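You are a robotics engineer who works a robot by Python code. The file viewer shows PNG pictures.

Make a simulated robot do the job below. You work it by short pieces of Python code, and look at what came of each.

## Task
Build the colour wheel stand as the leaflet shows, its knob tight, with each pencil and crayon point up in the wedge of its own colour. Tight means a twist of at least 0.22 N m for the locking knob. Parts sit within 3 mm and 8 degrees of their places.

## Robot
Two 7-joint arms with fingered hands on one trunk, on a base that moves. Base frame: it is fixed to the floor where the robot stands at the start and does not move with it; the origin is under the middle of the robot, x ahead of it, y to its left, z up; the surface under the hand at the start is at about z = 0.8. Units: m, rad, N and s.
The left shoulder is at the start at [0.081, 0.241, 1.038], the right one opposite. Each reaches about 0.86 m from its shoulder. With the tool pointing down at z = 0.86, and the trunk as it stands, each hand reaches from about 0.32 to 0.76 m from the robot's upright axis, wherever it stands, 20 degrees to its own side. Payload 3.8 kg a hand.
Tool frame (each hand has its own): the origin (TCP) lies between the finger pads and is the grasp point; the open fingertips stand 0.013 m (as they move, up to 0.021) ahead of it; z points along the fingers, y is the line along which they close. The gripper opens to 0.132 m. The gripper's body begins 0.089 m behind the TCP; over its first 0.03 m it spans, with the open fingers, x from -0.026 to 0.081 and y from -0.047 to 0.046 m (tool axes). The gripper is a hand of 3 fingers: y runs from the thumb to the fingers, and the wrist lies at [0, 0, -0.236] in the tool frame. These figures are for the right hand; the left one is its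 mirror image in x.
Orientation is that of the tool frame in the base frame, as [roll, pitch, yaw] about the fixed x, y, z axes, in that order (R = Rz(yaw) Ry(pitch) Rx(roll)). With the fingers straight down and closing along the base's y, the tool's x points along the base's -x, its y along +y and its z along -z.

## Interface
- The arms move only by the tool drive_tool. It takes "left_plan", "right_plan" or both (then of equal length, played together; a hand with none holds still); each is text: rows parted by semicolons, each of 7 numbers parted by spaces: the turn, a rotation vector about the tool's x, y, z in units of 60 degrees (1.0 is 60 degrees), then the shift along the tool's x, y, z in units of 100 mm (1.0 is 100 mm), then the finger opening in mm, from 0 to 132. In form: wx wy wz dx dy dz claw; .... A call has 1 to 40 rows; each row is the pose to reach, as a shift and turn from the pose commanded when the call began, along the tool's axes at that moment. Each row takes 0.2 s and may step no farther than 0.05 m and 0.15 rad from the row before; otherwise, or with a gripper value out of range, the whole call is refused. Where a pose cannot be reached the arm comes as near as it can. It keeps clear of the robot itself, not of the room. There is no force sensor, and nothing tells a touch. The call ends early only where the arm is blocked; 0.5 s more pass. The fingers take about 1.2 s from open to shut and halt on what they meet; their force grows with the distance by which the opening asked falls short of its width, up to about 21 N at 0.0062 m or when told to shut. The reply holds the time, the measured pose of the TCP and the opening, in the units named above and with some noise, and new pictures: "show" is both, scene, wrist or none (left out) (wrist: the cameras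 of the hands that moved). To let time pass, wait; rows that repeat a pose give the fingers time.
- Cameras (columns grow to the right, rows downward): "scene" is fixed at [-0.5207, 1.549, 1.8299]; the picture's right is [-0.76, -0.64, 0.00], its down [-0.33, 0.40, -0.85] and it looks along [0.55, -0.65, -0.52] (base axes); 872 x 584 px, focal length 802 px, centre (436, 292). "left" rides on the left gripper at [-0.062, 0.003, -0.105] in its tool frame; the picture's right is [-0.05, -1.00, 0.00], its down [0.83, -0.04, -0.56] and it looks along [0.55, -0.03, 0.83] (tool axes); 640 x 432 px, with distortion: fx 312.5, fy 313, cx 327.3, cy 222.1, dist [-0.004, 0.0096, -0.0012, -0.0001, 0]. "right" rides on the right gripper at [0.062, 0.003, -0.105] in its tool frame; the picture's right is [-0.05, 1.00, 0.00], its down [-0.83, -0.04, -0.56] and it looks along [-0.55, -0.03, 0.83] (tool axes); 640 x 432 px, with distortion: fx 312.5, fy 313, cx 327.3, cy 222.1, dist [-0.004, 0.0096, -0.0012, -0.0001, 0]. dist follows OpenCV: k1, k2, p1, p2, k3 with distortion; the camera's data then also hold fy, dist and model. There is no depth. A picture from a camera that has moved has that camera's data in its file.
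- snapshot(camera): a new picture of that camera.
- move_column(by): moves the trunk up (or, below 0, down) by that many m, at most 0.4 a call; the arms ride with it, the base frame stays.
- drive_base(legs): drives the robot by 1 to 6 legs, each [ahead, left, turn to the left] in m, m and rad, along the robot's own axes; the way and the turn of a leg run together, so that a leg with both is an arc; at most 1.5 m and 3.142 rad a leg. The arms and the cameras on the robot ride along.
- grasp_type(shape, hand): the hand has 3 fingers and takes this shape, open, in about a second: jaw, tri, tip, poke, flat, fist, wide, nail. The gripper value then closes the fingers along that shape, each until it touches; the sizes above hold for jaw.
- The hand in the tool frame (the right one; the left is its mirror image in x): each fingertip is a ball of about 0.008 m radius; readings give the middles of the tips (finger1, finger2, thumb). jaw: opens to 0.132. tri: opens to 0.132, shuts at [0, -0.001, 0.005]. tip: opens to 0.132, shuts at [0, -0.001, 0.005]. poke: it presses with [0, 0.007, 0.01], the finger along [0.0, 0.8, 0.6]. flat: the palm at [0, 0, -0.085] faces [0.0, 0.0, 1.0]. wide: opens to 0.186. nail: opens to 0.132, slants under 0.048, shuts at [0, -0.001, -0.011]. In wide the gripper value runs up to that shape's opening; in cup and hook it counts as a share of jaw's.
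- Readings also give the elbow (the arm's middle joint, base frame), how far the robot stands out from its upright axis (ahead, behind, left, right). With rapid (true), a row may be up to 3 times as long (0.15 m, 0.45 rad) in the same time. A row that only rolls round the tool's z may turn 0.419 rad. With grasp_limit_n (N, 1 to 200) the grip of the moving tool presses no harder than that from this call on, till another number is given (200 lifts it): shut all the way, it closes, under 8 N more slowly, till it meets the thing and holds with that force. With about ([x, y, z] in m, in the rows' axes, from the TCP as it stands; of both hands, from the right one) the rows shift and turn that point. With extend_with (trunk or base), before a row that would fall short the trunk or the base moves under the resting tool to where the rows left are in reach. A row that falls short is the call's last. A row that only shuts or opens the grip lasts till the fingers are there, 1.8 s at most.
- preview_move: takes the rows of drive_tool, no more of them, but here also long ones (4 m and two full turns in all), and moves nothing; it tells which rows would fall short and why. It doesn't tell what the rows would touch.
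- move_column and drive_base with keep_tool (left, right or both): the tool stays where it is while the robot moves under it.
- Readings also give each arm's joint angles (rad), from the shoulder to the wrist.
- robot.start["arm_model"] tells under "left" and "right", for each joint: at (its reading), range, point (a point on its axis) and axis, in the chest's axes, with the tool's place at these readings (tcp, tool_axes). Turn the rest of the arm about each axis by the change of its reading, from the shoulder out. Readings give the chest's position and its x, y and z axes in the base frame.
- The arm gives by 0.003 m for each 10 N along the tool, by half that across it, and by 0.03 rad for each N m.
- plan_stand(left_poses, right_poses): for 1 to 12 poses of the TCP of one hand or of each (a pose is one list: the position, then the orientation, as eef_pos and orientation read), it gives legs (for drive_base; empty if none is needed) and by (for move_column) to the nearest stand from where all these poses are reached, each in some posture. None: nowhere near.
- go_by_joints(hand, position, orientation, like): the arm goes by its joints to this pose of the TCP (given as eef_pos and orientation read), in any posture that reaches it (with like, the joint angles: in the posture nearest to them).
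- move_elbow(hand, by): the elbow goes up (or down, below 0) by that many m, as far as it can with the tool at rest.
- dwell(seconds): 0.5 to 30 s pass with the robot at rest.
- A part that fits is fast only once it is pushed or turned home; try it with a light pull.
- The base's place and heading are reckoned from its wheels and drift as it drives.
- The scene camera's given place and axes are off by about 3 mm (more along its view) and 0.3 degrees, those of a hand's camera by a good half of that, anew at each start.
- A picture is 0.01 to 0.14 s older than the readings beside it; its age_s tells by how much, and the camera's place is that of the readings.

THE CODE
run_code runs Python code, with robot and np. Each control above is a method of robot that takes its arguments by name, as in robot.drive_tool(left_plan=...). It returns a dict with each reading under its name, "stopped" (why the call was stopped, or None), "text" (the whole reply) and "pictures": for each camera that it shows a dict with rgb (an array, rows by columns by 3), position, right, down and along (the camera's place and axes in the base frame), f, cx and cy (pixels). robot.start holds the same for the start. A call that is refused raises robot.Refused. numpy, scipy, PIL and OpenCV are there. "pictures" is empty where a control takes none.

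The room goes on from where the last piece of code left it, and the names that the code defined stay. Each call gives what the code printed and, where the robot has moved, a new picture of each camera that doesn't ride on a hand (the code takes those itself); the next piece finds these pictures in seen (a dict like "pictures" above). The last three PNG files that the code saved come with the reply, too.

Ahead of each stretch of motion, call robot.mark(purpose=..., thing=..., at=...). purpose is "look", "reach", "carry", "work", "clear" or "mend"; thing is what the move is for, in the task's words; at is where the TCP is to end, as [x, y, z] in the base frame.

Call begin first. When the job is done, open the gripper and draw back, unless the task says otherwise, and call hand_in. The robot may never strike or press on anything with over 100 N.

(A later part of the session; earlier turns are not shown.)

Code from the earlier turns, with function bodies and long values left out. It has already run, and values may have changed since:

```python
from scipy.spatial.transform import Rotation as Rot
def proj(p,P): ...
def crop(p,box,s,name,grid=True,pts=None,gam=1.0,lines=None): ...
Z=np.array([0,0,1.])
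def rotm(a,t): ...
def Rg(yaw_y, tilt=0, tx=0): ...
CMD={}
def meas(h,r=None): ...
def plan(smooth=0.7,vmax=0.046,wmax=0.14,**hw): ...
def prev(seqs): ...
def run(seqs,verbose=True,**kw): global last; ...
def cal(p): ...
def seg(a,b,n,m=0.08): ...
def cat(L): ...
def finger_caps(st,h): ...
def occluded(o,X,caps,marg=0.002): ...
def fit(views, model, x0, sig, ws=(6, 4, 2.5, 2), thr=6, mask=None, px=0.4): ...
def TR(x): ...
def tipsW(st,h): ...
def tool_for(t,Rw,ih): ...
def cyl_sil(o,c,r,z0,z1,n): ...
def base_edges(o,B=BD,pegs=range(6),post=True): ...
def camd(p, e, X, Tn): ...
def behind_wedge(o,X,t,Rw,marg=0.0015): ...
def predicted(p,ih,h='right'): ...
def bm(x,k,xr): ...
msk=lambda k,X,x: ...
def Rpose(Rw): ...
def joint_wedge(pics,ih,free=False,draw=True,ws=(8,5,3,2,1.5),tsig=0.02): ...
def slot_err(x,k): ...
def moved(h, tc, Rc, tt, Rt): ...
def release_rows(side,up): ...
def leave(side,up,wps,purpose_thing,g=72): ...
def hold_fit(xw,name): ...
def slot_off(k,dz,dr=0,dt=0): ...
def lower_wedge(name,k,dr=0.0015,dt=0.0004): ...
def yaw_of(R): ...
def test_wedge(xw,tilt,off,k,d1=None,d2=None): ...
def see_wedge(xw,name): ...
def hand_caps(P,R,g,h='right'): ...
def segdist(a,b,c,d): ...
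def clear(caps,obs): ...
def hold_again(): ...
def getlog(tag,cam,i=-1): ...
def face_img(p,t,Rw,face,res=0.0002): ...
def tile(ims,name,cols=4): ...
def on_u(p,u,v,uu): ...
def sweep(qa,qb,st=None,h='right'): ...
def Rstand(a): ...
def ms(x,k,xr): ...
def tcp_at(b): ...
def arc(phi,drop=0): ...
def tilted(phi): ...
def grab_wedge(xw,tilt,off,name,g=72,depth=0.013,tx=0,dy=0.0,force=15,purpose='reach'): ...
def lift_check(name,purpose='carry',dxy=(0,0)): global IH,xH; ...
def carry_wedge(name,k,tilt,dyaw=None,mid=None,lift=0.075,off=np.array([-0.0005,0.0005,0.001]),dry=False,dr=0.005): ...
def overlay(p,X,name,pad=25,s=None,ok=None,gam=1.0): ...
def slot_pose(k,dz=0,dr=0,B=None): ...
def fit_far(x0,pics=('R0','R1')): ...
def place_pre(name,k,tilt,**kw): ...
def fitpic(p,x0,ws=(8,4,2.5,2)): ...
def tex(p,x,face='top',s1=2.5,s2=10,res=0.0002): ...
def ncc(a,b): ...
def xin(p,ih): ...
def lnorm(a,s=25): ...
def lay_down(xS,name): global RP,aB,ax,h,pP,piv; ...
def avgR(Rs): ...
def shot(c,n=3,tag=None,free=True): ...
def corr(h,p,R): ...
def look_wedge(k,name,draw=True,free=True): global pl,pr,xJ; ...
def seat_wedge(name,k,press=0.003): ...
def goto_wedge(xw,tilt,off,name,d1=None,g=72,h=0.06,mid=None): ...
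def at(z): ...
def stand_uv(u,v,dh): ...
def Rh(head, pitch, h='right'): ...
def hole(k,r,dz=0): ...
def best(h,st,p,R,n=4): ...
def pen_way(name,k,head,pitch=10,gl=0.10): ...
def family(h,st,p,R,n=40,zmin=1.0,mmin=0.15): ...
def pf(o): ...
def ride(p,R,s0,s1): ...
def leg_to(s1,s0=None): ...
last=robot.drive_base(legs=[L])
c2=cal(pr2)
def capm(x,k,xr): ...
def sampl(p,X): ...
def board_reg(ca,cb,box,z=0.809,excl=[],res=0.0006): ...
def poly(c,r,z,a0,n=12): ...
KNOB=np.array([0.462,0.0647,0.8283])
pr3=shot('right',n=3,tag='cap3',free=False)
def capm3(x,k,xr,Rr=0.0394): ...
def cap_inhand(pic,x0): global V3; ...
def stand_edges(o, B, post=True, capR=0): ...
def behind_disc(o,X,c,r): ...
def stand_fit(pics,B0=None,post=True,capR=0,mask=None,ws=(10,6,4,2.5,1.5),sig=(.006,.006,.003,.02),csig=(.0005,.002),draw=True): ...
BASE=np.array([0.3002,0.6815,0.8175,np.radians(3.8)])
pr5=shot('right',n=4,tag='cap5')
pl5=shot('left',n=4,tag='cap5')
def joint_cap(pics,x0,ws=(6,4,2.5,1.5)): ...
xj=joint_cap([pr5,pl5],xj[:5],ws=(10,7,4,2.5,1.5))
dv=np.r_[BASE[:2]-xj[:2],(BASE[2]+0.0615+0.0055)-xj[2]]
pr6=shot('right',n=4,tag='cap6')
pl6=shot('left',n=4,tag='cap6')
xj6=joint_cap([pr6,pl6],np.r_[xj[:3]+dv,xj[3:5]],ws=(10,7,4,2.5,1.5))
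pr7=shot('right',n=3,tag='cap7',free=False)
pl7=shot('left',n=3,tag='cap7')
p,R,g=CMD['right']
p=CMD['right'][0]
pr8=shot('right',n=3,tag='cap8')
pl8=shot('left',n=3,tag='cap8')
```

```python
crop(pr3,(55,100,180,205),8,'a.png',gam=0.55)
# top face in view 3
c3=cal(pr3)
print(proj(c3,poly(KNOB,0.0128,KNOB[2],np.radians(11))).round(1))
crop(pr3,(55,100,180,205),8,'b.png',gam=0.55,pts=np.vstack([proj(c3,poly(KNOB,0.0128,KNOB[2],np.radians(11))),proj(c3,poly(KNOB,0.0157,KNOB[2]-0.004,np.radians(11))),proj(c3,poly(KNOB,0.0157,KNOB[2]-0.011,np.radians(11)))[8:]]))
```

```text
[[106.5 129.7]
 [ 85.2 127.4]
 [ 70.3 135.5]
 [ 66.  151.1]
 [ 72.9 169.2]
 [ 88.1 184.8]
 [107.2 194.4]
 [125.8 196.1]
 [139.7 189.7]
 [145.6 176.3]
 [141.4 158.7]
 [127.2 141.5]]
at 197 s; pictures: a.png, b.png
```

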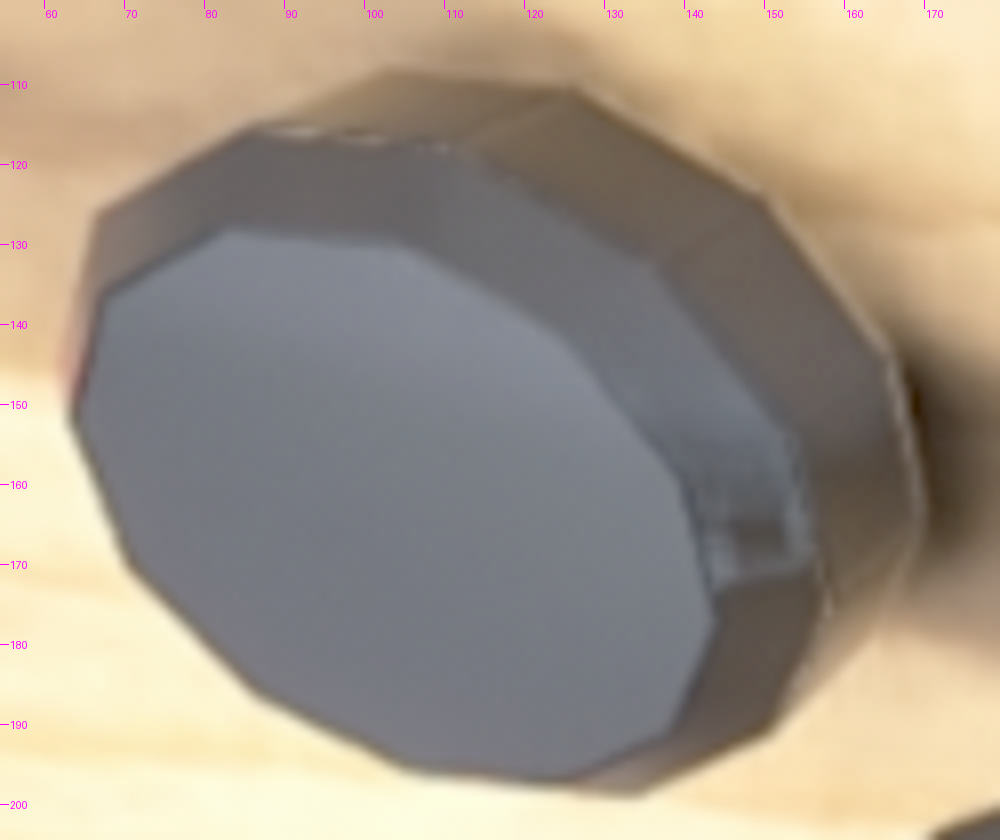

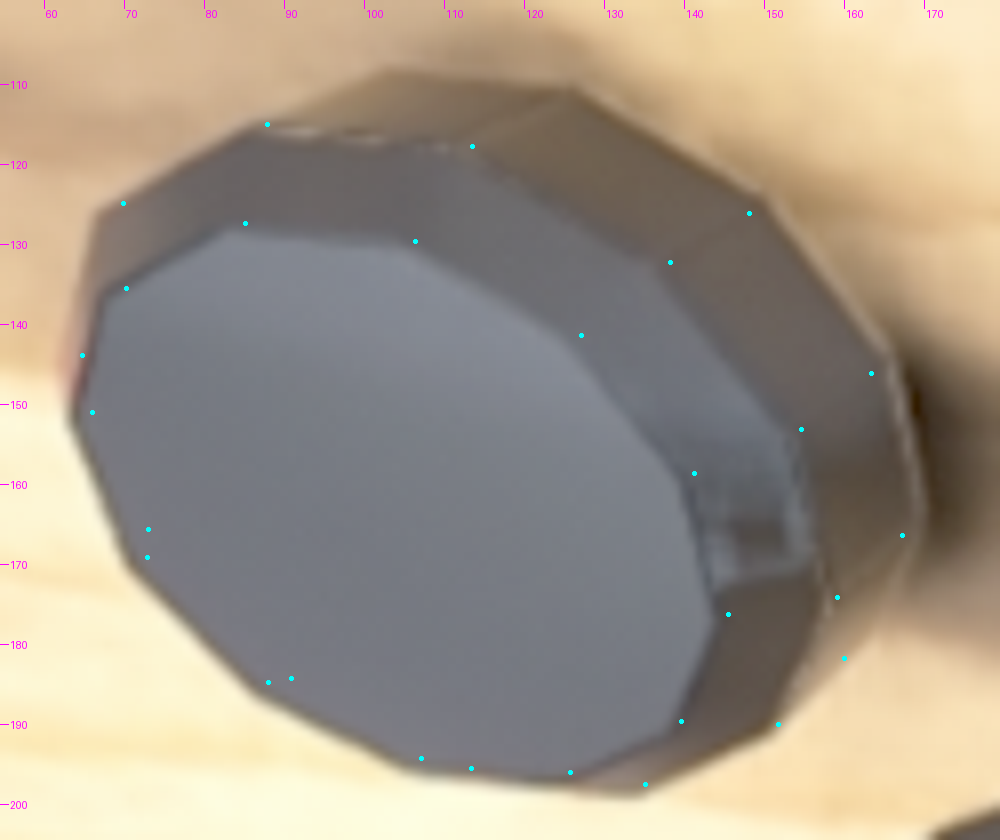

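```python
p,R,g=CMD['right']; Rk=Rg(356)
hovk=np.r_[KNOB[:2],0.862]
sq=plan(right=[(p+[0.02,-0.04,0.04],Rg(350),80),(np.array([0.42,0.33,0.935]),Rg(353),60),(hovk+[-0.005,0.04,0.035],Rk,44),(hovk,Rk,44,0.025)],vmax=0.044,smooth=0.8)
prev(sq)
robot.mark(purpose='reach',thing='locking knob',at=[KNOB[0],KNOB[1],0.8245])
run(sq)
pk1=shot('right',n=4,tag='knob1'); crop(pk1,(0,0,640,432),1.7,'a.png')
KD=dict(rt=0.0128,rb=0.0157,c=0.004,h=0.0135)
def knob_edges(o,K=KD):
    # knob frame: origin top centre, vertex on +x ; o = eye in that frame
    T_=poly([0,0],K['rt'],0,0); M_=poly([0,0],K['rb'],-K['c'],0); B_=poly([0,0],K['rb'],-K['h'],0); L=[]; vs=[]
    for i in range(12):
        j=(i+1)%12; a=(i+0.5)*np.pi/6; n=np.array([np.cos(a),np.sin(a),0]); d=o-(M_[i]+M_[j])/2; d/=np.linalg.norm(d)
        nc=n*K['c']+Z*(K['rb']-K['rt']); nc/=np.linalg.norm(nc); vw=n@d; vc=nc@d; vs.append(vw)
        if vc<0 or vc>0.3: L.append(seg(T_[i],T_[j],3,0.25))
        if vc>0 and vw<0: L.append(seg(M_[i],M_[j],3,0.25))
        if vw>0.05: L.append(seg(B_[i],B_[j],3,0.25))
    return cat(L)
def knob_model(x,xr,o,K=KD):
    Rr=Rot.from_rotvec([xr[4],xr[5],0]).as_matrix()@rotm(Z,xr[3]); X,Tn=knob_edges(Rr.T@(o-xr[:3]),K); R_=Rot.from_rotvec([x[4],x[5],0]).as_matrix()@rotm(Z,x[3])
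    return X@R_.T+x[:3],Tn@R_.T
VK=[cal(pk1),c3,c2]
def mk(x,k,xr):
    K=dict(rt=x[6],rb=x[7],c=x[8],h=x[9]); Kr=dict(rt=xr[6],rb=xr[7],c=xr[8],h=xr[9])
    X,Tn=knob_model(x,xr,VK[k]['position'],K); return camd(VK[k],x[10+6*k:16+6*k],X,Tn)
try:
    xk,inf=fit(VK,mk,np.r_[KNOB,np.radians(11),0,0,0.0128,0.0157,0.004,0.0135,np.zeros(18)],np.r_[.003,.003,.003,.1,1e-5,1e-5,.001,.001,.001,.002,([.0007]*3+[.002]*3)*3],ws=(7,4,2.5,1.5),thr=2)
    print(xk[:10],np.degrees(xk[3]),inf['n'],inf['rms'],xk[10:].reshape(-1,6)); overlay(VK[0],mk(xk,0,xk)[0],'b.png',ok=inf['M'][0][2],gam=0.6)
except Exception as e: print('ERR',e)
```

```text
rows 19 | every row is in reach
right fingertips at the last pose, as now bent (base frame): [[0.516, 0.073, 0.855], [0.514, 0.05, 0.856], [0.407, 0.069, 0.857]]
right t=200.7 pos [0.4631 0.0648 0.8623] err mm [1.1 0.1 0.3] rot deg [ 0.01  0.09 -0.06] grip 0.0442 q [ 120.  102.  -94.  105.  -77.   81. -137.]
ERR operands could not be broadcast together with shapes (63,2) (60,2)
at 201 s; pictures: scene, a.png
```

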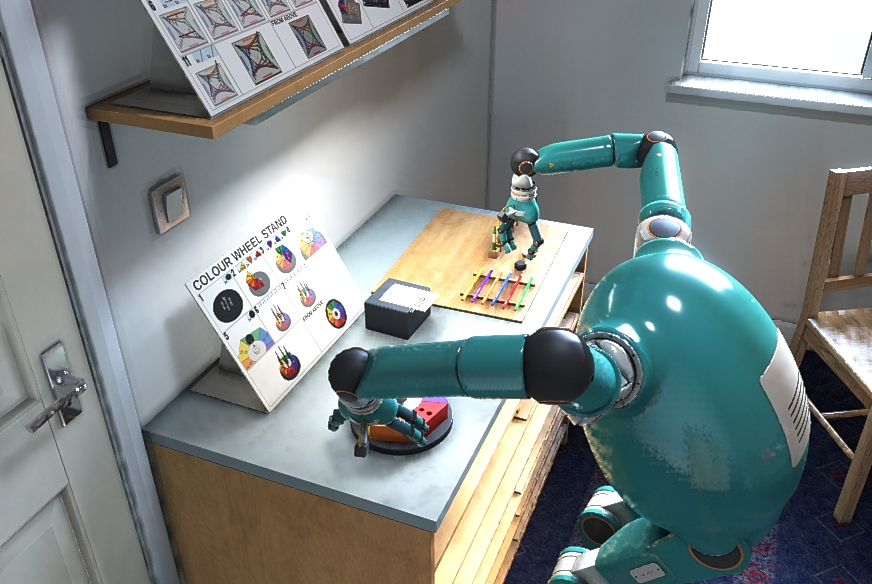

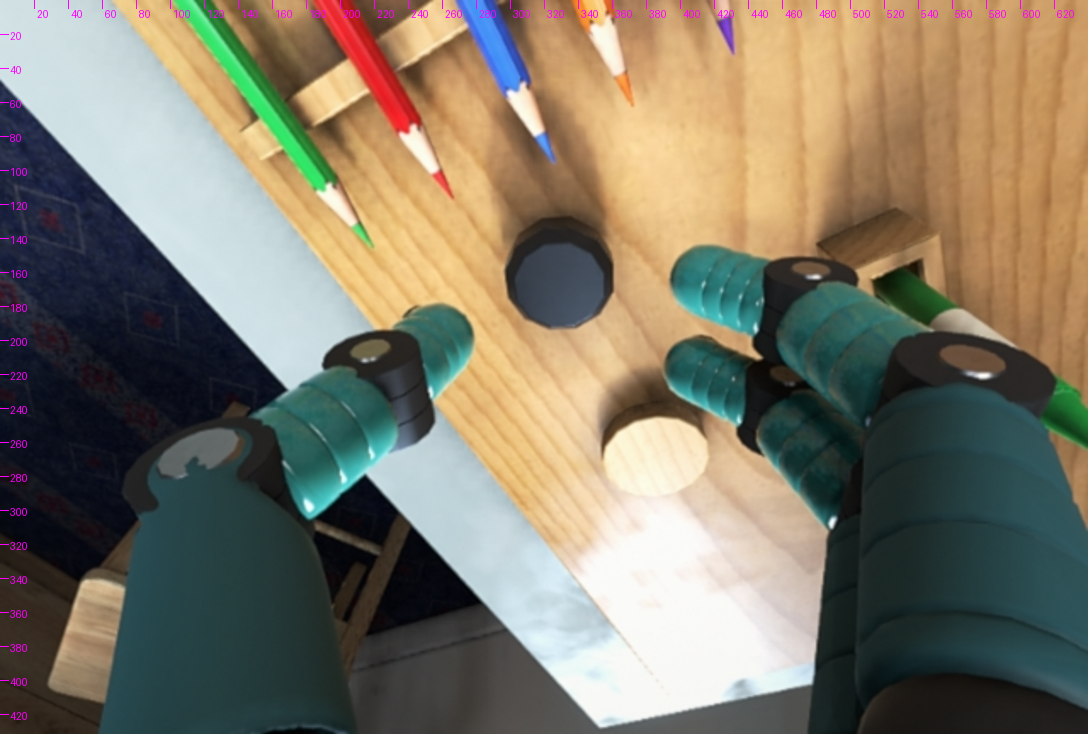

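```python
def knob_edges(o,K=KD,Kr=None):
    Kr=Kr or KD
    T_=poly([0,0],K['rt'],0,0); M_=poly([0,0],K['rb'],-K['c'],0); B_=poly([0,0],K['rb'],-K['h'],0); Mr=poly([0,0],Kr['rb'],-Kr['c'],0); L=[]
    for i in range(12):
        j=(i+1)%12; a=(i+0.5)*np.pi/6; n=np.array([np.cos(a),np.sin(a),0]); d=o-(Mr[i]+Mr[j])/2; d/=np.linalg.norm(d)
        nc=n*Kr['c']+Z*(Kr['rb']-Kr['rt']); nc/=np.linalg.norm(nc); vw=n@d; vc=nc@d
        if vc<0 or vc>0.3: L.append(seg(T_[i],T_[j],3,0.25))
        if vc>0 and vw<0: L.append(seg(M_[i],M_[j],3,0.25))
        if vw>0.05: L.append(seg(B_[i],B_[j],3,0.25))
    return cat(L)
xk,inf=fit(VK,mk,np.r_[KNOB,np.radians(11),0,0,0.0128,0.0157,0.004,0.0135,np.zeros(18)],np.r_[.003,.003,.003,.1,1e-5,1e-5,.001,.001,.001,.002,([.0007]*3+[.002]*3)*3],ws=(7,4,2.5,1.5),thr=2)
print(xk[:10],np.degrees(xk[3]),inf['n'],inf['rms'],xk[10:].reshape(-1,6))
for k in (0,1): overlay(VK[k],mk(xk,k,xk)[0],'ab'[k]+'.png',ok=inf['M'][k][2],gam=0.6)
crop(pk1,(130,0,320,110),5.5,'c.png')
print('knob seen in this view',camd(VK[0],xk[10:16],xk[None,:3],xk[None,:3])[0], meas('right',pk1['st'])[0],CMD['right'][0])
```

```text
[0.4615 0.0649 0.8285 0.2017 0.     0.     0.0129 0.016  0.0041 0.0138] 11.555090823118435 174 0.33 [[-0.0002  0.0001 -0.0003 -0.     -0.      0.0001]
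 [-0.      0.0001 -0.0001 -0.0005 -0.0012 -0.0006]
 [ 0.0002 -0.0003  0.0003 -0.0003  0.0005  0.0004]]
knob seen in this view [[0.4614 0.065  0.8288]] [0.4621 0.0654 0.8621] [0.462  0.0647 0.862 ]
at 201 s; pictures: a.png, b.png, c.png
```

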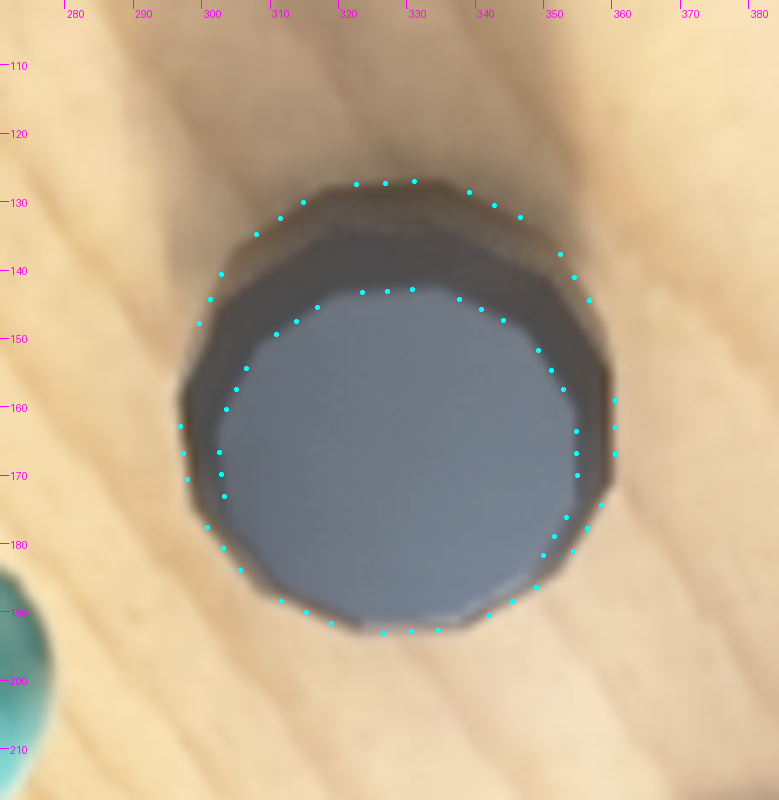

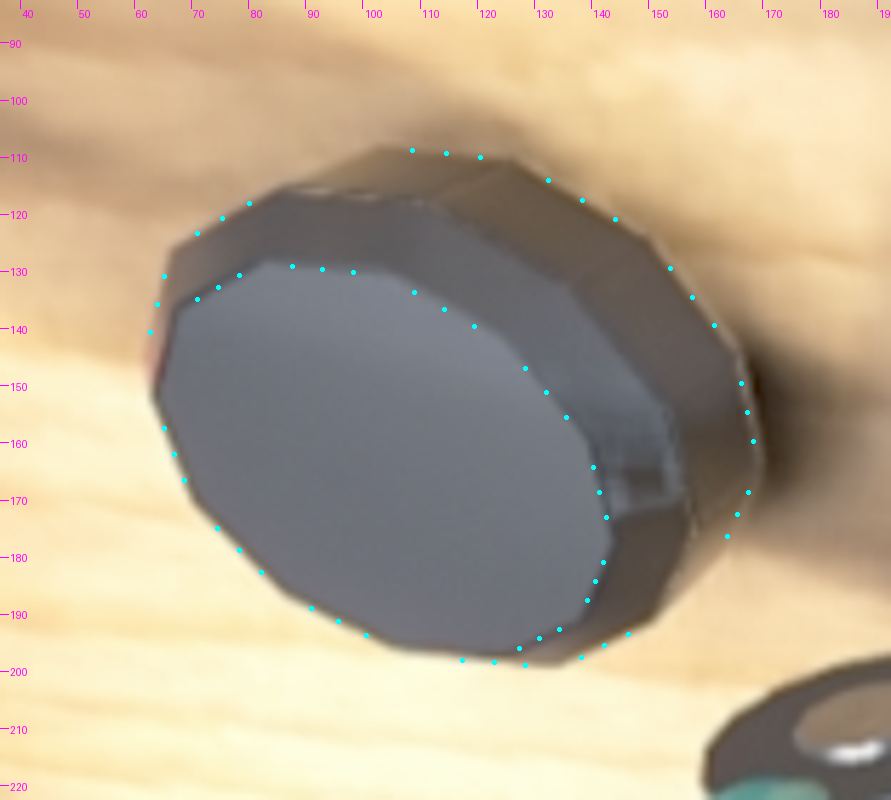

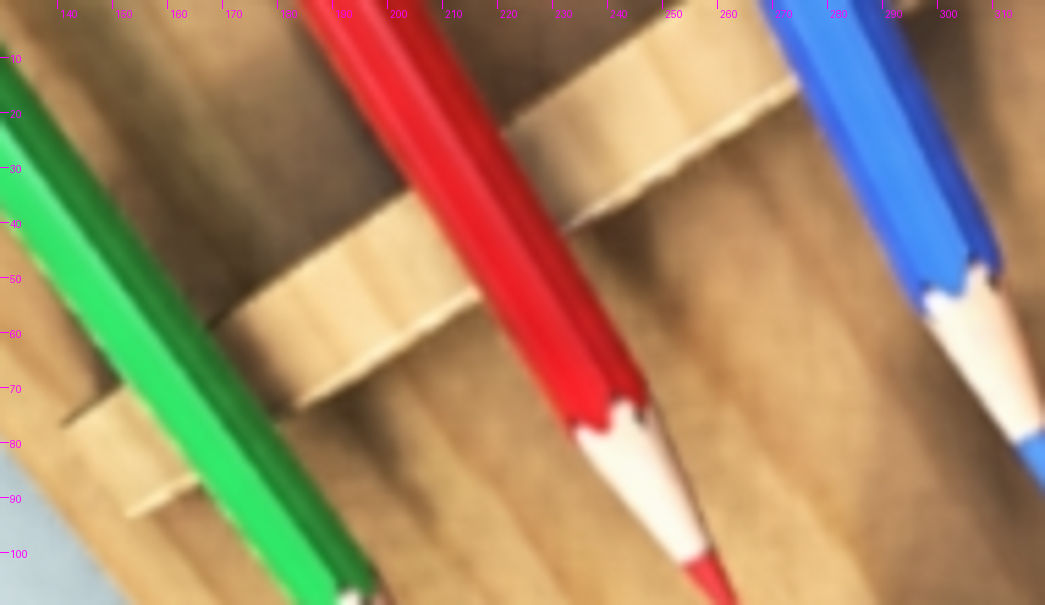

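```python
KD=dict(rt=0.0129,rb=0.016,c=0.0041,h=0.0138); KNOB=xk[:3].copy()
Rk=Rg(356.5); pg=np.r_[KNOB[:2],0.8243]-Rk[:,1]*0.0018-[0.0002,0.0005,0]
robot.mark(purpose='reach',thing='locking knob',at=list(pg))
sq=plan(right=[(pg+[0,0,0.015],Rk,44),(pg,Rk,44,0.012)],vmax=0.025,smooth=0.4); sq['right'].append((pg,Rk,0)); run(sq)
pk2=shot('right',n=2,tag='knob2',free=False); print(last['right_fingertips'])
robot.mark(purpose='carry',thing='locking knob',at=[BASE[0],BASE[1],0.90])
run(plan(right=[(pg+[0,0,0.015],Rk,0,0.012),(pg+[-0.012,0.04,0.075],Rk,0,0.028)],smooth=0.5))
pk3=shot('right',n=3,tag='knob3'); crop(pk3,(0,0,640,432),1.7,'a.png'); crop(pk2,(250,130,420,270),6,'b.png',gam=0.6); crop(pk3,(250,130,420,270),6,'c.png',gam=0.6); print(last['right_fingertips'])
```

```text
right t=203.1 pos [0.4595 0.0651 0.8244] err mm [-0.   0.5  0.1] rot deg [-0.11  0.04 -0.04] grip 0.0236 q [ 115.  101.  -96.  106.  -79.   75. -137.]
[[0.0117, 0.0175, 0.0053], [-0.0116, 0.0208, 0.0048], [-0.0001, -0.0194, 0.0048]]
right t=204.8 pos [0.4479 0.1026 0.8978] err mm [ 0.4 -2.  -1.5] rot deg [-0.11  0.04 -0.04] grip 0.022 q [ 130.  101.  -97.  109.  -74.   86. -130.]
[[0.0117, 0.0175, 0.0053], [-0.0115, 0.0198, 0.005], [-0.0004, -0.0189, 0.0036]]
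at 205 s; pictures: scene, a.png, b.png, c.png
```

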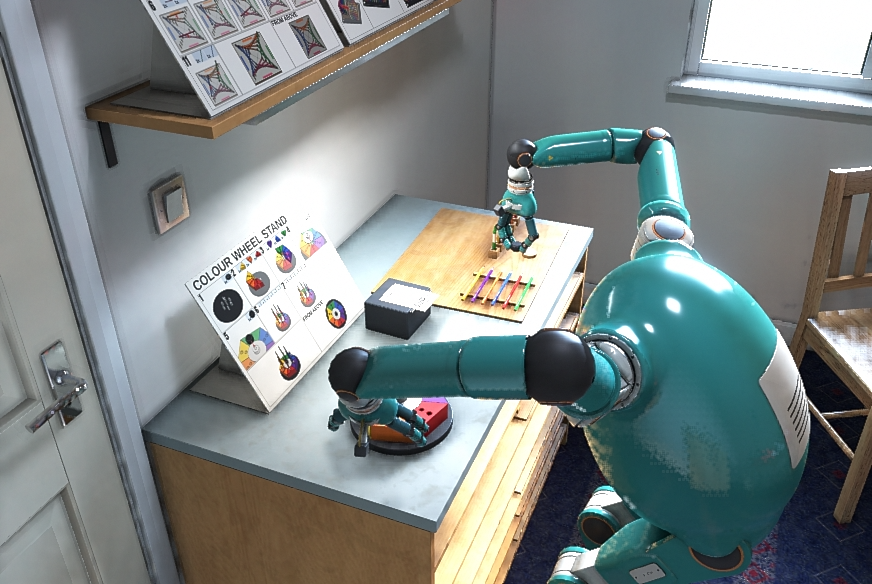

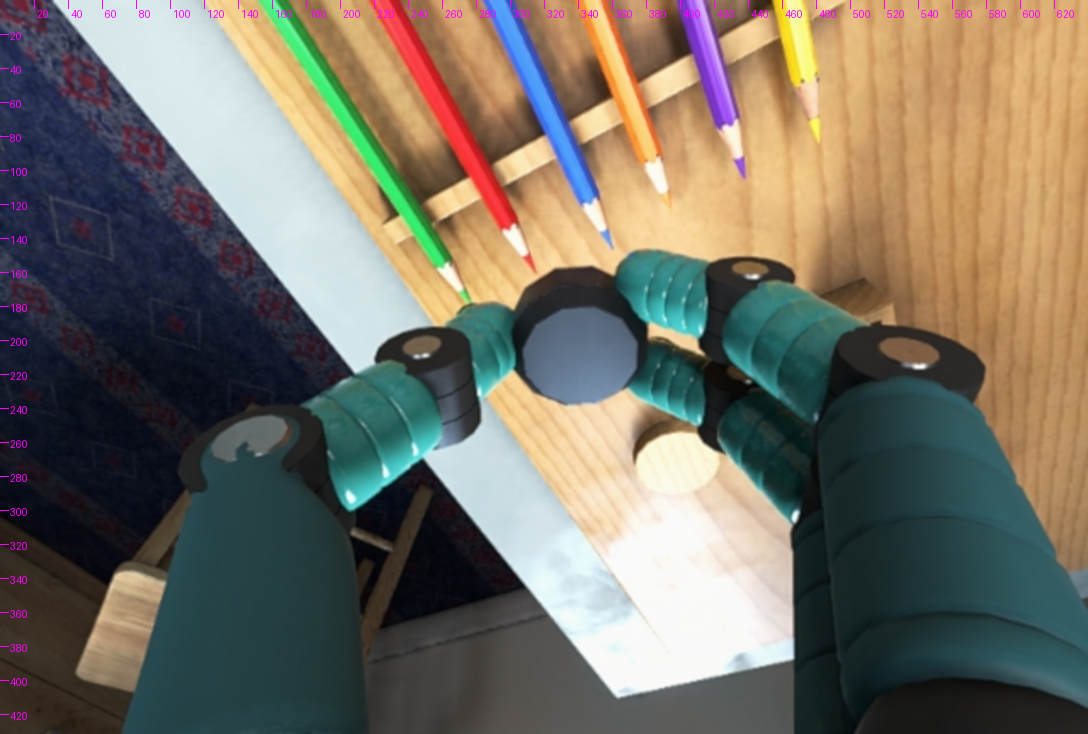

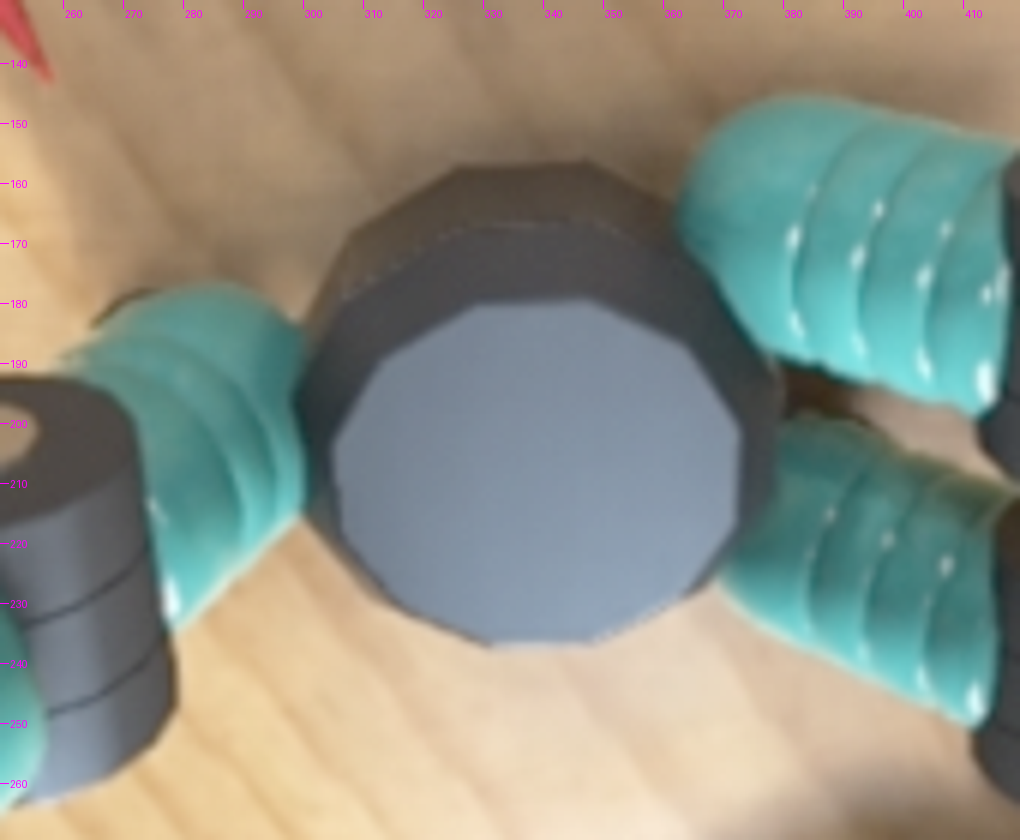

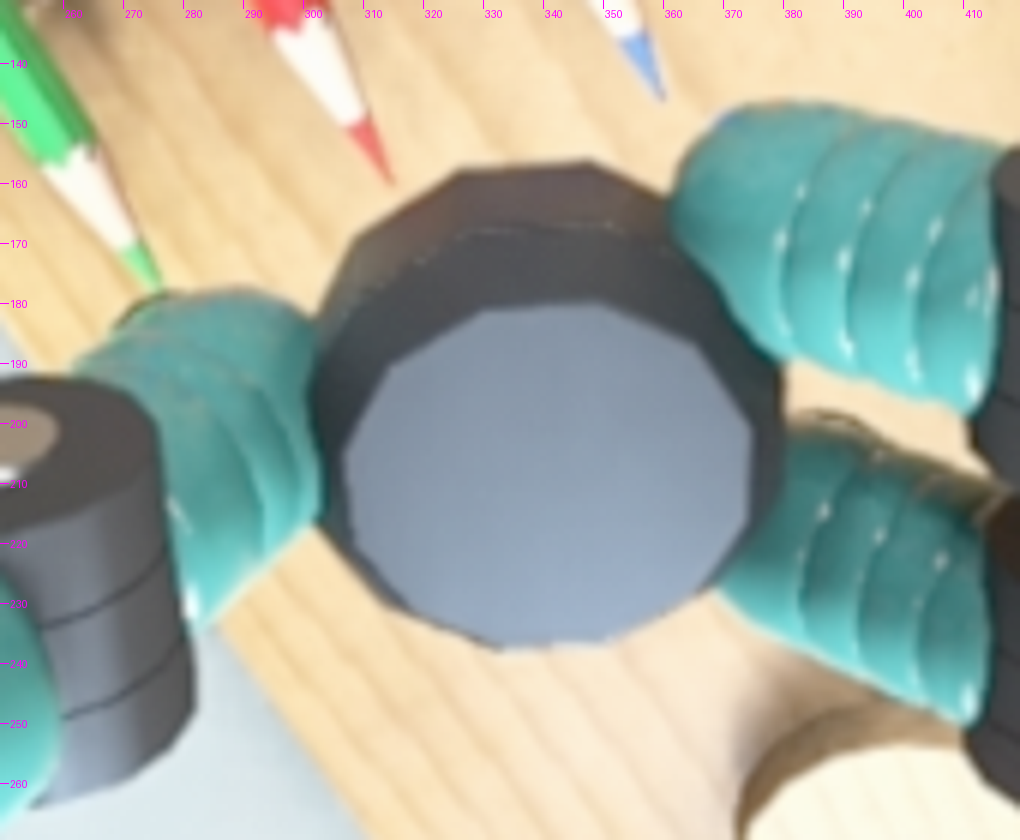

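```python
def knob_fit(pic,x0,tsig=0.03,draw='b.png'):
    c=cal(pic); st=pic['st']; c2_=dict(c); c2_.pop('st')
    m=lambda x,k,xr: knob_model(x,xr,c['position'])
    def msk_(k,X,x):
        T_=tipsW(st,'right'); return ~occluded(c['position'],X,[(t,t,0.0075) for t in T_],0.0)|(X[:,2]>x[2]-0.002)
    x,inf=fit([c2_],m,x0,[.003,.003,.002,.15,tsig,tsig],ws=(7,4,2.5,1.5),thr=2,mask=msk_)
    P,R=meas('right',st); t=R.T@(x[:3]-P); n=R.T@(Rot.from_rotvec([x[4],x[5],0]).as_matrix()@Z)
    rel=(np.degrees(x[3])-yaw_of(R))%30
    print('knob in hand',(t*1000).round(2),'axis',n,'vertex rel %.1f'%rel,inf['n'],inf['rms'])
    if draw: overlay(c,m(x,0,x)[0],draw,ok=inf['M'][0][2],gam=0.6)
    return x,t,n,rel
P,R=meas('right',pk2['st']); _=knob_fit(pk2,np.r_[P+R@[0,0.002,-0.004],np.radians(11),0,0])
P,R=meas('right',pk3['st']); xk3,tk,nk,relk=knob_fit(pk3,np.r_[P+R@[0,0.003,-0.004],np.radians(11),0,0])
POST=np.array([0.3034,0.6817])
Rp=Rg(70); hov=np.r_[POST,0.9025]-np.r_[(Rp@tk)[:2],0]
sq=plan(right=[(np.array([0.41,0.35,0.935]),Rg(25),0),(hov+[0.012,-0.04,0.028],Rg(68),0),(hov,Rp,0,0.02)],vmax=0.035,smooth=0.8)
prev(sq)
robot.mark(purpose='carry',thing='locking knob',at=list(hov))
run(sq); print(last["right joints allow a turn about the tool's z of"])
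pk4=shot('right',n=4,tag='knob4'); pl4=shot('left',n=4,tag='knob4')
P,R=meas('right'); xk4,tk4,nk4,relk=knob_fit(pk4,np.r_[P+R@tk,np.radians(70+relk),0,0]); crop(pk4,(0,0,640,432),1.5,'a.png'); crop(pl4,(260,190,380,310),8,'c.png')
```

```text
knob in hand [ 0.95  3.05 -7.64] axis [-0.0208  0.0042 -0.9998] vertex rel 14.5 52 0.44
knob in hand [ 1.    3.65 -8.09] axis [-0.0287  0.0254 -0.9993] vertex rel 15.8 51 0.43
rows 21 | every row is in reach
right fingertips at the last pose, as now bent (base frame): [[0.298, 0.7, 0.898], [0.322, 0.693, 0.898], [0.297, 0.661, 0.899]]
right t=209.4 pos [0.3039 0.6788 0.902 ] err mm [ 0.8  0.9 -0.5] rot deg [ 0.19 -0.25 -0.09] grip 0.0221 q [ 139.    7.  -83.   59.  -72.   88. -157.]
[6.283, -0.175]
knob in hand [ 0.75  3.64 -7.95] axis [-0.0177  0.0206 -0.9996] vertex rel 15.7 50 0.33
at 209 s; pictures: scene, b.png, a.png, c.png
```

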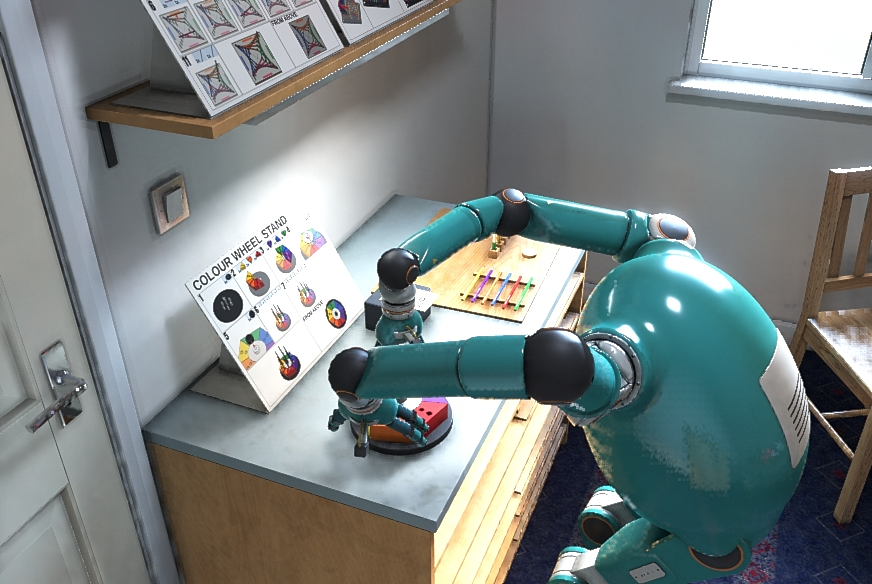

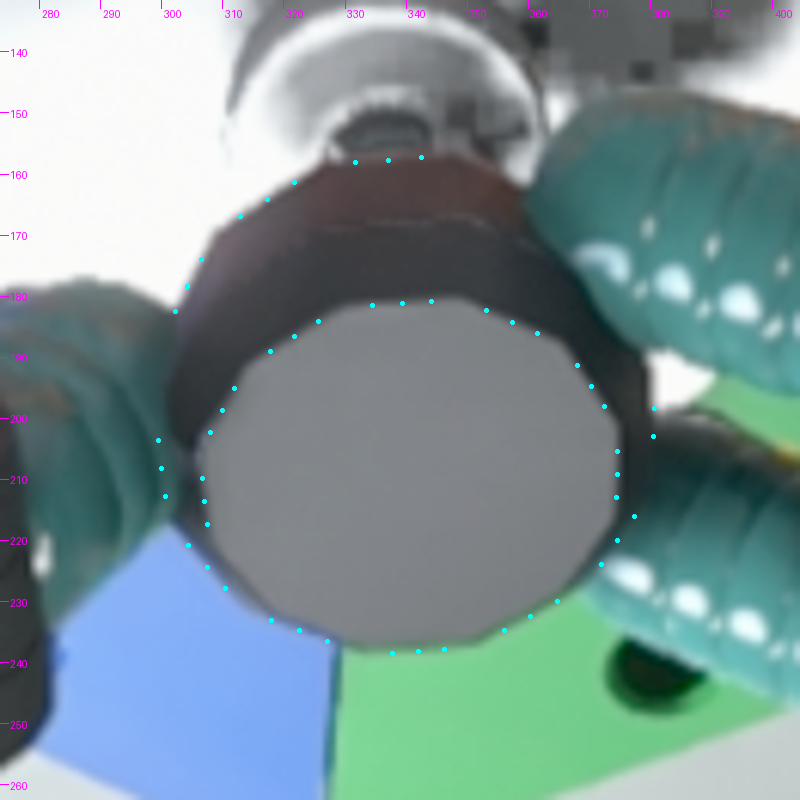

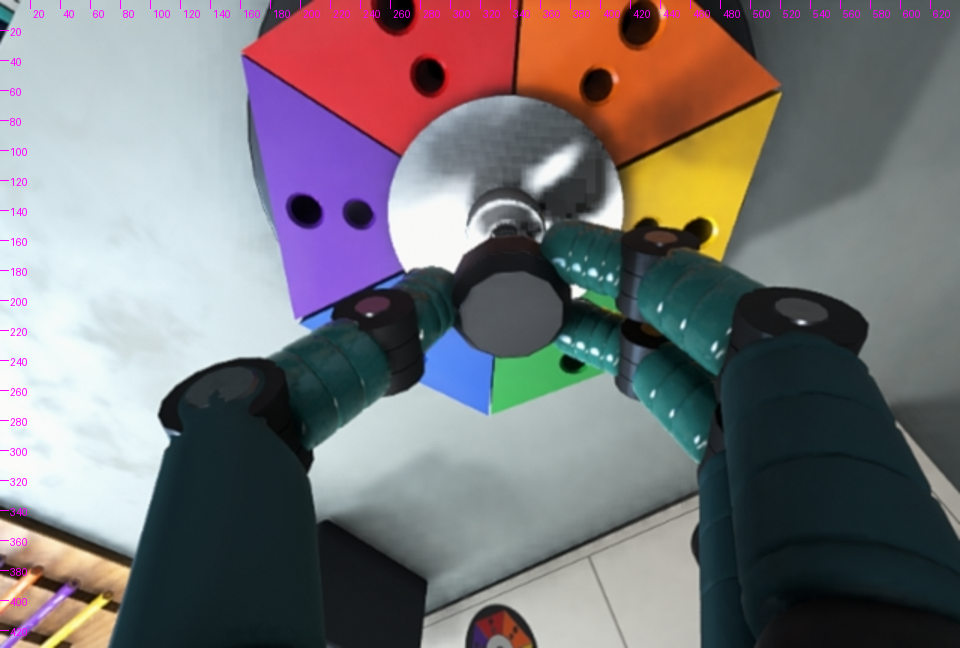

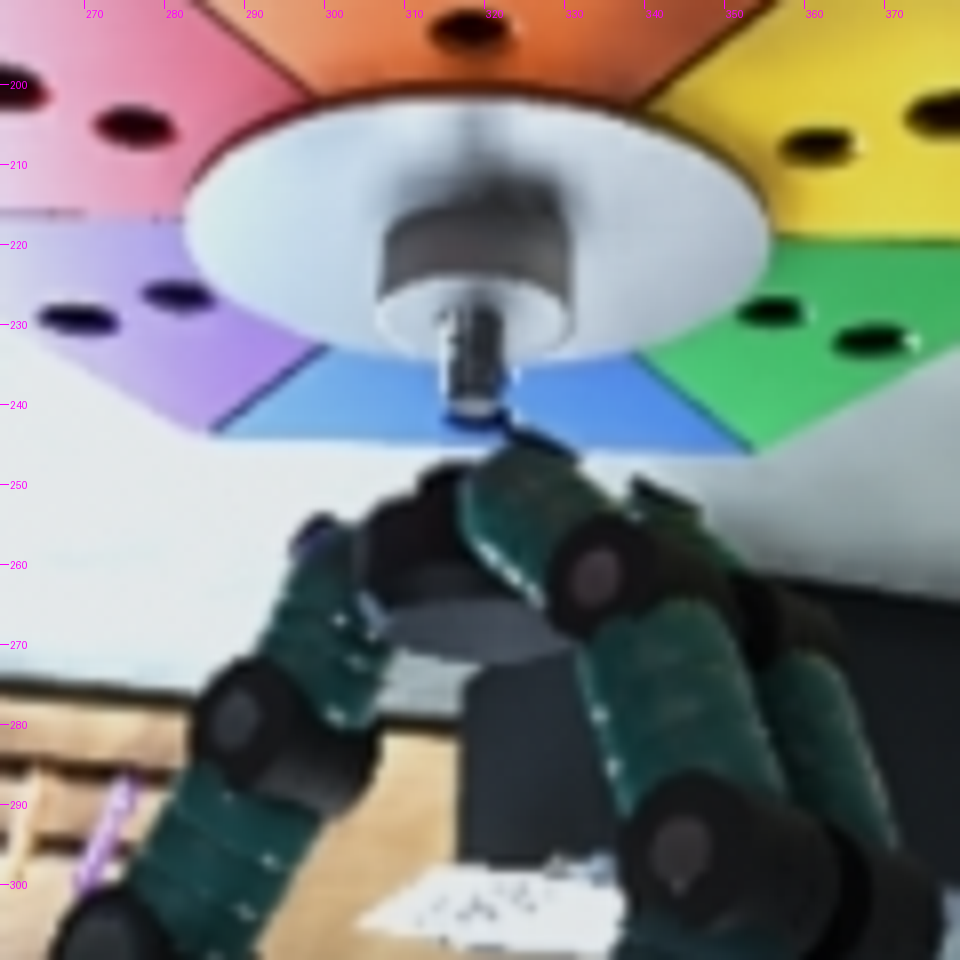

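```python
def stand_world(v,held=None):
    Rb=rotm(Z,BASE[3]); o=v['position']; X,Tn=stand_edges(o,BASE,post=False,capR=0.039); X=X@Rb.T+BASE[:3]; Tn=Tn@Rb.T
    return X,Tn
def joint_knob(pics,x0,ws=(7,4,2.5,1.5),tsig=0.02,held=True):
    views=[cal(p) for p in pics]; nv=len(views); E=[]; 
    for v in views:
        X,Tn=stand_world(v); k=~behind_disc(v['position'],X,x0[:3]-[0,0,0.004],0.018)&~behind_disc(v['position'],X,x0[:3]-[0,0,0.014],0.018)&~behind_disc(v['position'],X,BASE[:3]+[0,0,0.051],0.015)
        X,Tn=X[k],Tn[k]; caps=finger_caps(v['st'],'right')+finger_caps(v['st'],'left'); k=~occluded(v['position'],X,caps,0.004); E.append((X[k],Tn[k]))
    sts=[v.pop('st') for v in views]
    def m(x,k,xr):
        K={n:val*(1+x[6]) for n,val in KD.items()}
        X,Tn=knob_model(x,xr,views[k]['position'],K); return camd(views[k],x[7+6*k:13+6*k],np.vstack([E[k][0],X]),np.vstack([E[k][1],Tn]))
    def msk_(k,X,x):
        n=len(E[k][0]); ok=np.ones(len(X),bool); o=views[k]['position']; Xk=X[n:]
        caps=finger_caps(sts[k],'right'); oc=np.zeros(len(Xk),bool); D=Xk-o; L=np.linalg.norm(D,axis=1); D/=L[:,None]
        for a,b,r in caps:
            for s in np.linspace(0,1,7):
                c=a+(b-a)*s-o; t=D@c; dd=np.linalg.norm(c-D*t[:,None],axis=1); oc|=(dd<r+0.0005)&(t<L+0.002)
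        ok[n:]=~oc; return ok
    x,inf=fit(views,m,np.r_[x0[:6],0,np.zeros(6*nv)],np.r_[.003,.003,.004,.1,tsig,tsig,.02,([.0015]*3+[.004]*3)*nv],ws=ws,thr=2.0,mask=msk_)
    for k in range(nv):
        uv=proj(views[k],m(x,k,x)[0]); c=proj(views[k],x[:3])[0]; w=45 if pics[k]['cam']=='left' else 90
        crop(pics[k],(int(c[0]-w),int(c[1]-w*1.3),int(c[0]+w),int(c[1]+w*0.7)),450/w,'abc'[k]+'.png',pts=uv[inf['M'][k][2]] if len(uv)==len(inf['M'][k][2]) else uv,gam=0.6)
    ax_=Rot.from_rotvec([x[4],x[5],0]).as_matrix()@Z
    print('knob top-post mm',((x[:3]-BASE[:3])*1000).round(2),'bottom',((x[:3]-ax_*0.0195-BASE[:3])*1000).round(2),'tilt',np.degrees(x[4:6]).round(2),'yaw %.1f'%np.degrees(x[3]),'scale %.3f'%x[6],inf['n'],inf['rms'],inf['med'],'\n',x[7:].reshape(-1,6)); return x
xj=joint_knob([pk4,pl4],xk4-np.r_[0.003,0,0,0,0,0])
```

```text
knob top-post mm [ 2.23  0.96 92.82] bottom [ 2.11  0.4  73.33] tilt [-1.65  0.37] yaw 85.5 scale -0.021 606 0.56 0.24 
 [[-0.0017  0.0028 -0.0002  0.0158  0.0163  0.0014]
 [ 0.0008 -0.0011  0.001   0.0001 -0.0029 -0.0041]]
at 209 s; pictures: a.png, b.png
```

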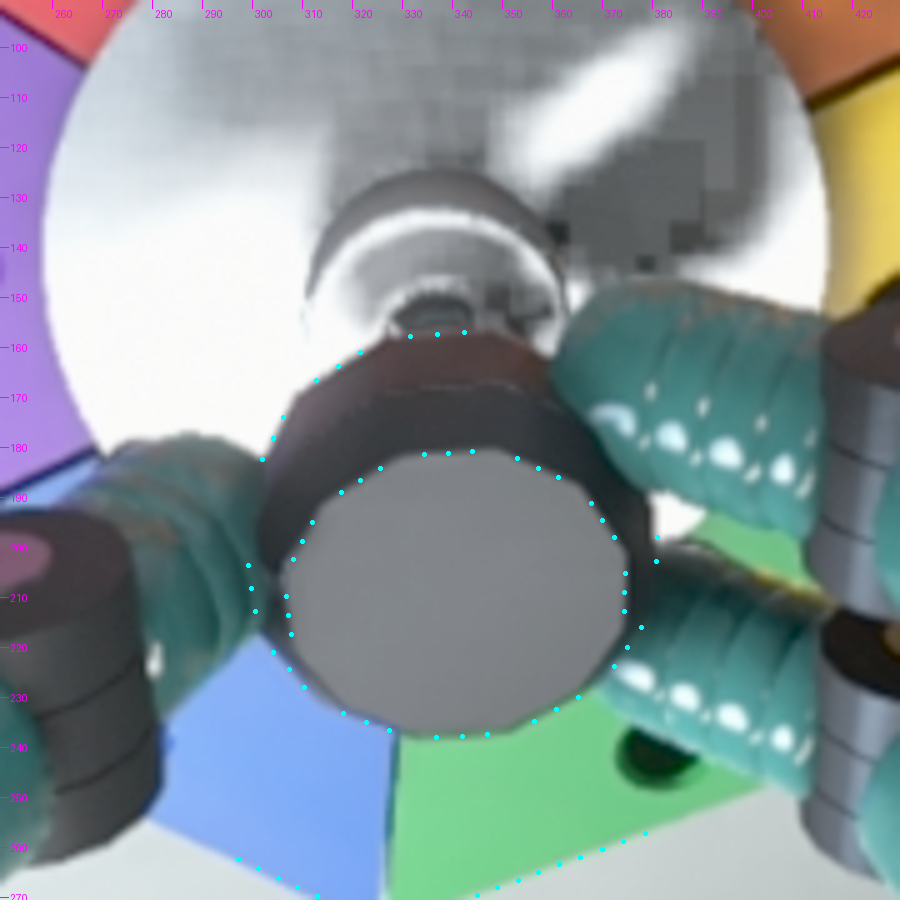

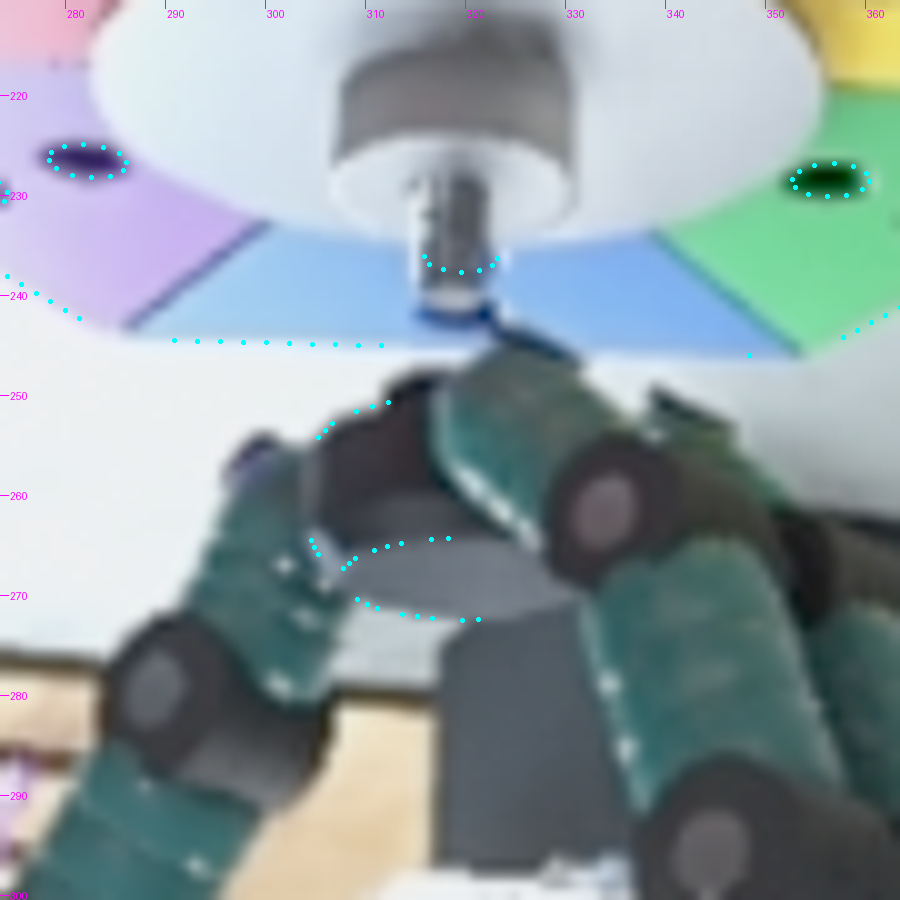

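```python
_=knob_fit(pk1,np.r_[KNOB,np.radians(11.5),0,0],draw=None); print(_[0])
for pic in (pr8,pk4):
    v=cal(pic); X,Tn=stand_world(v); k=~occluded(v['position'],X,finger_caps(v['st'],'right'),0.004); X,Tn=X[k],Tn[k]
    m=lambda x,k,xr: camd(v,x[3:],X+x[:3],Tn)
    x,inf=fit([v],m,np.zeros(9),[.005,.005,.005,1e-5,1e-5,1e-5,.01,.01,.01],ws=(10,6,4,2.5,1.5),thr=2); print('free rot',x,inf['n'],inf['rms'],inf['med'])
    x,inf=fit([v],m,np.zeros(9),[.005,.005,.005,1e-5,1e-5,1e-5,.001,.001,.005],ws=(10,6,4,2.5,1.5),thr=2); print('tight rot',x,inf['n'],inf['rms'],inf['med'])
overlay(v,m(x,0,x)[0],'a.png',ok=inf['M'][0][2],pad=8,gam=0.8)
print([np.round(a,4) if np.ndim(a)==1 else np.degrees(Rot.from_matrix(a@pk4['raw'][5].T).as_rotvec()).round(2) for a in pk4['raw']])
```

```text
knob in hand [ 0.51 -0.67 30.87] axis [-0.013  -0.006  -0.9999] vertex rel 15.8 60 0.29
[ 0.4615  0.066   0.8312  0.2047  0.0125 -0.0059]
free rot [ 0.0029  0.0008 -0.0004  0.     -0.     -0.     -0.0026  0.0031  0.0034] 215 0.68 0.33
tight rot [ 0.0029  0.0007 -0.0004  0.     -0.     -0.     -0.0023  0.0027  0.0033] 214 0.67 0.33
free rot [ 0.001  -0.0027  0.0017 -0.      0.     -0.      0.0143  0.0181  0.0031] 132 0.77 0.4
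tight rot [ 0.0011 -0.0026  0.0017 -0.      0.     -0.      0.0147  0.0178  0.0027] 131 0.77 0.4
[array([0.3028, 0.679 , 0.9024]), array([ 0.28, -0.32,  0.01]), array([0.3039, 0.6788, 0.902 ]), array([ 0.19, -0.25, -0.09]), array([0.3031, 0.6779, 0.9025]), array([0., 0., 0.])]
at 209 s; pictures: a.png
```

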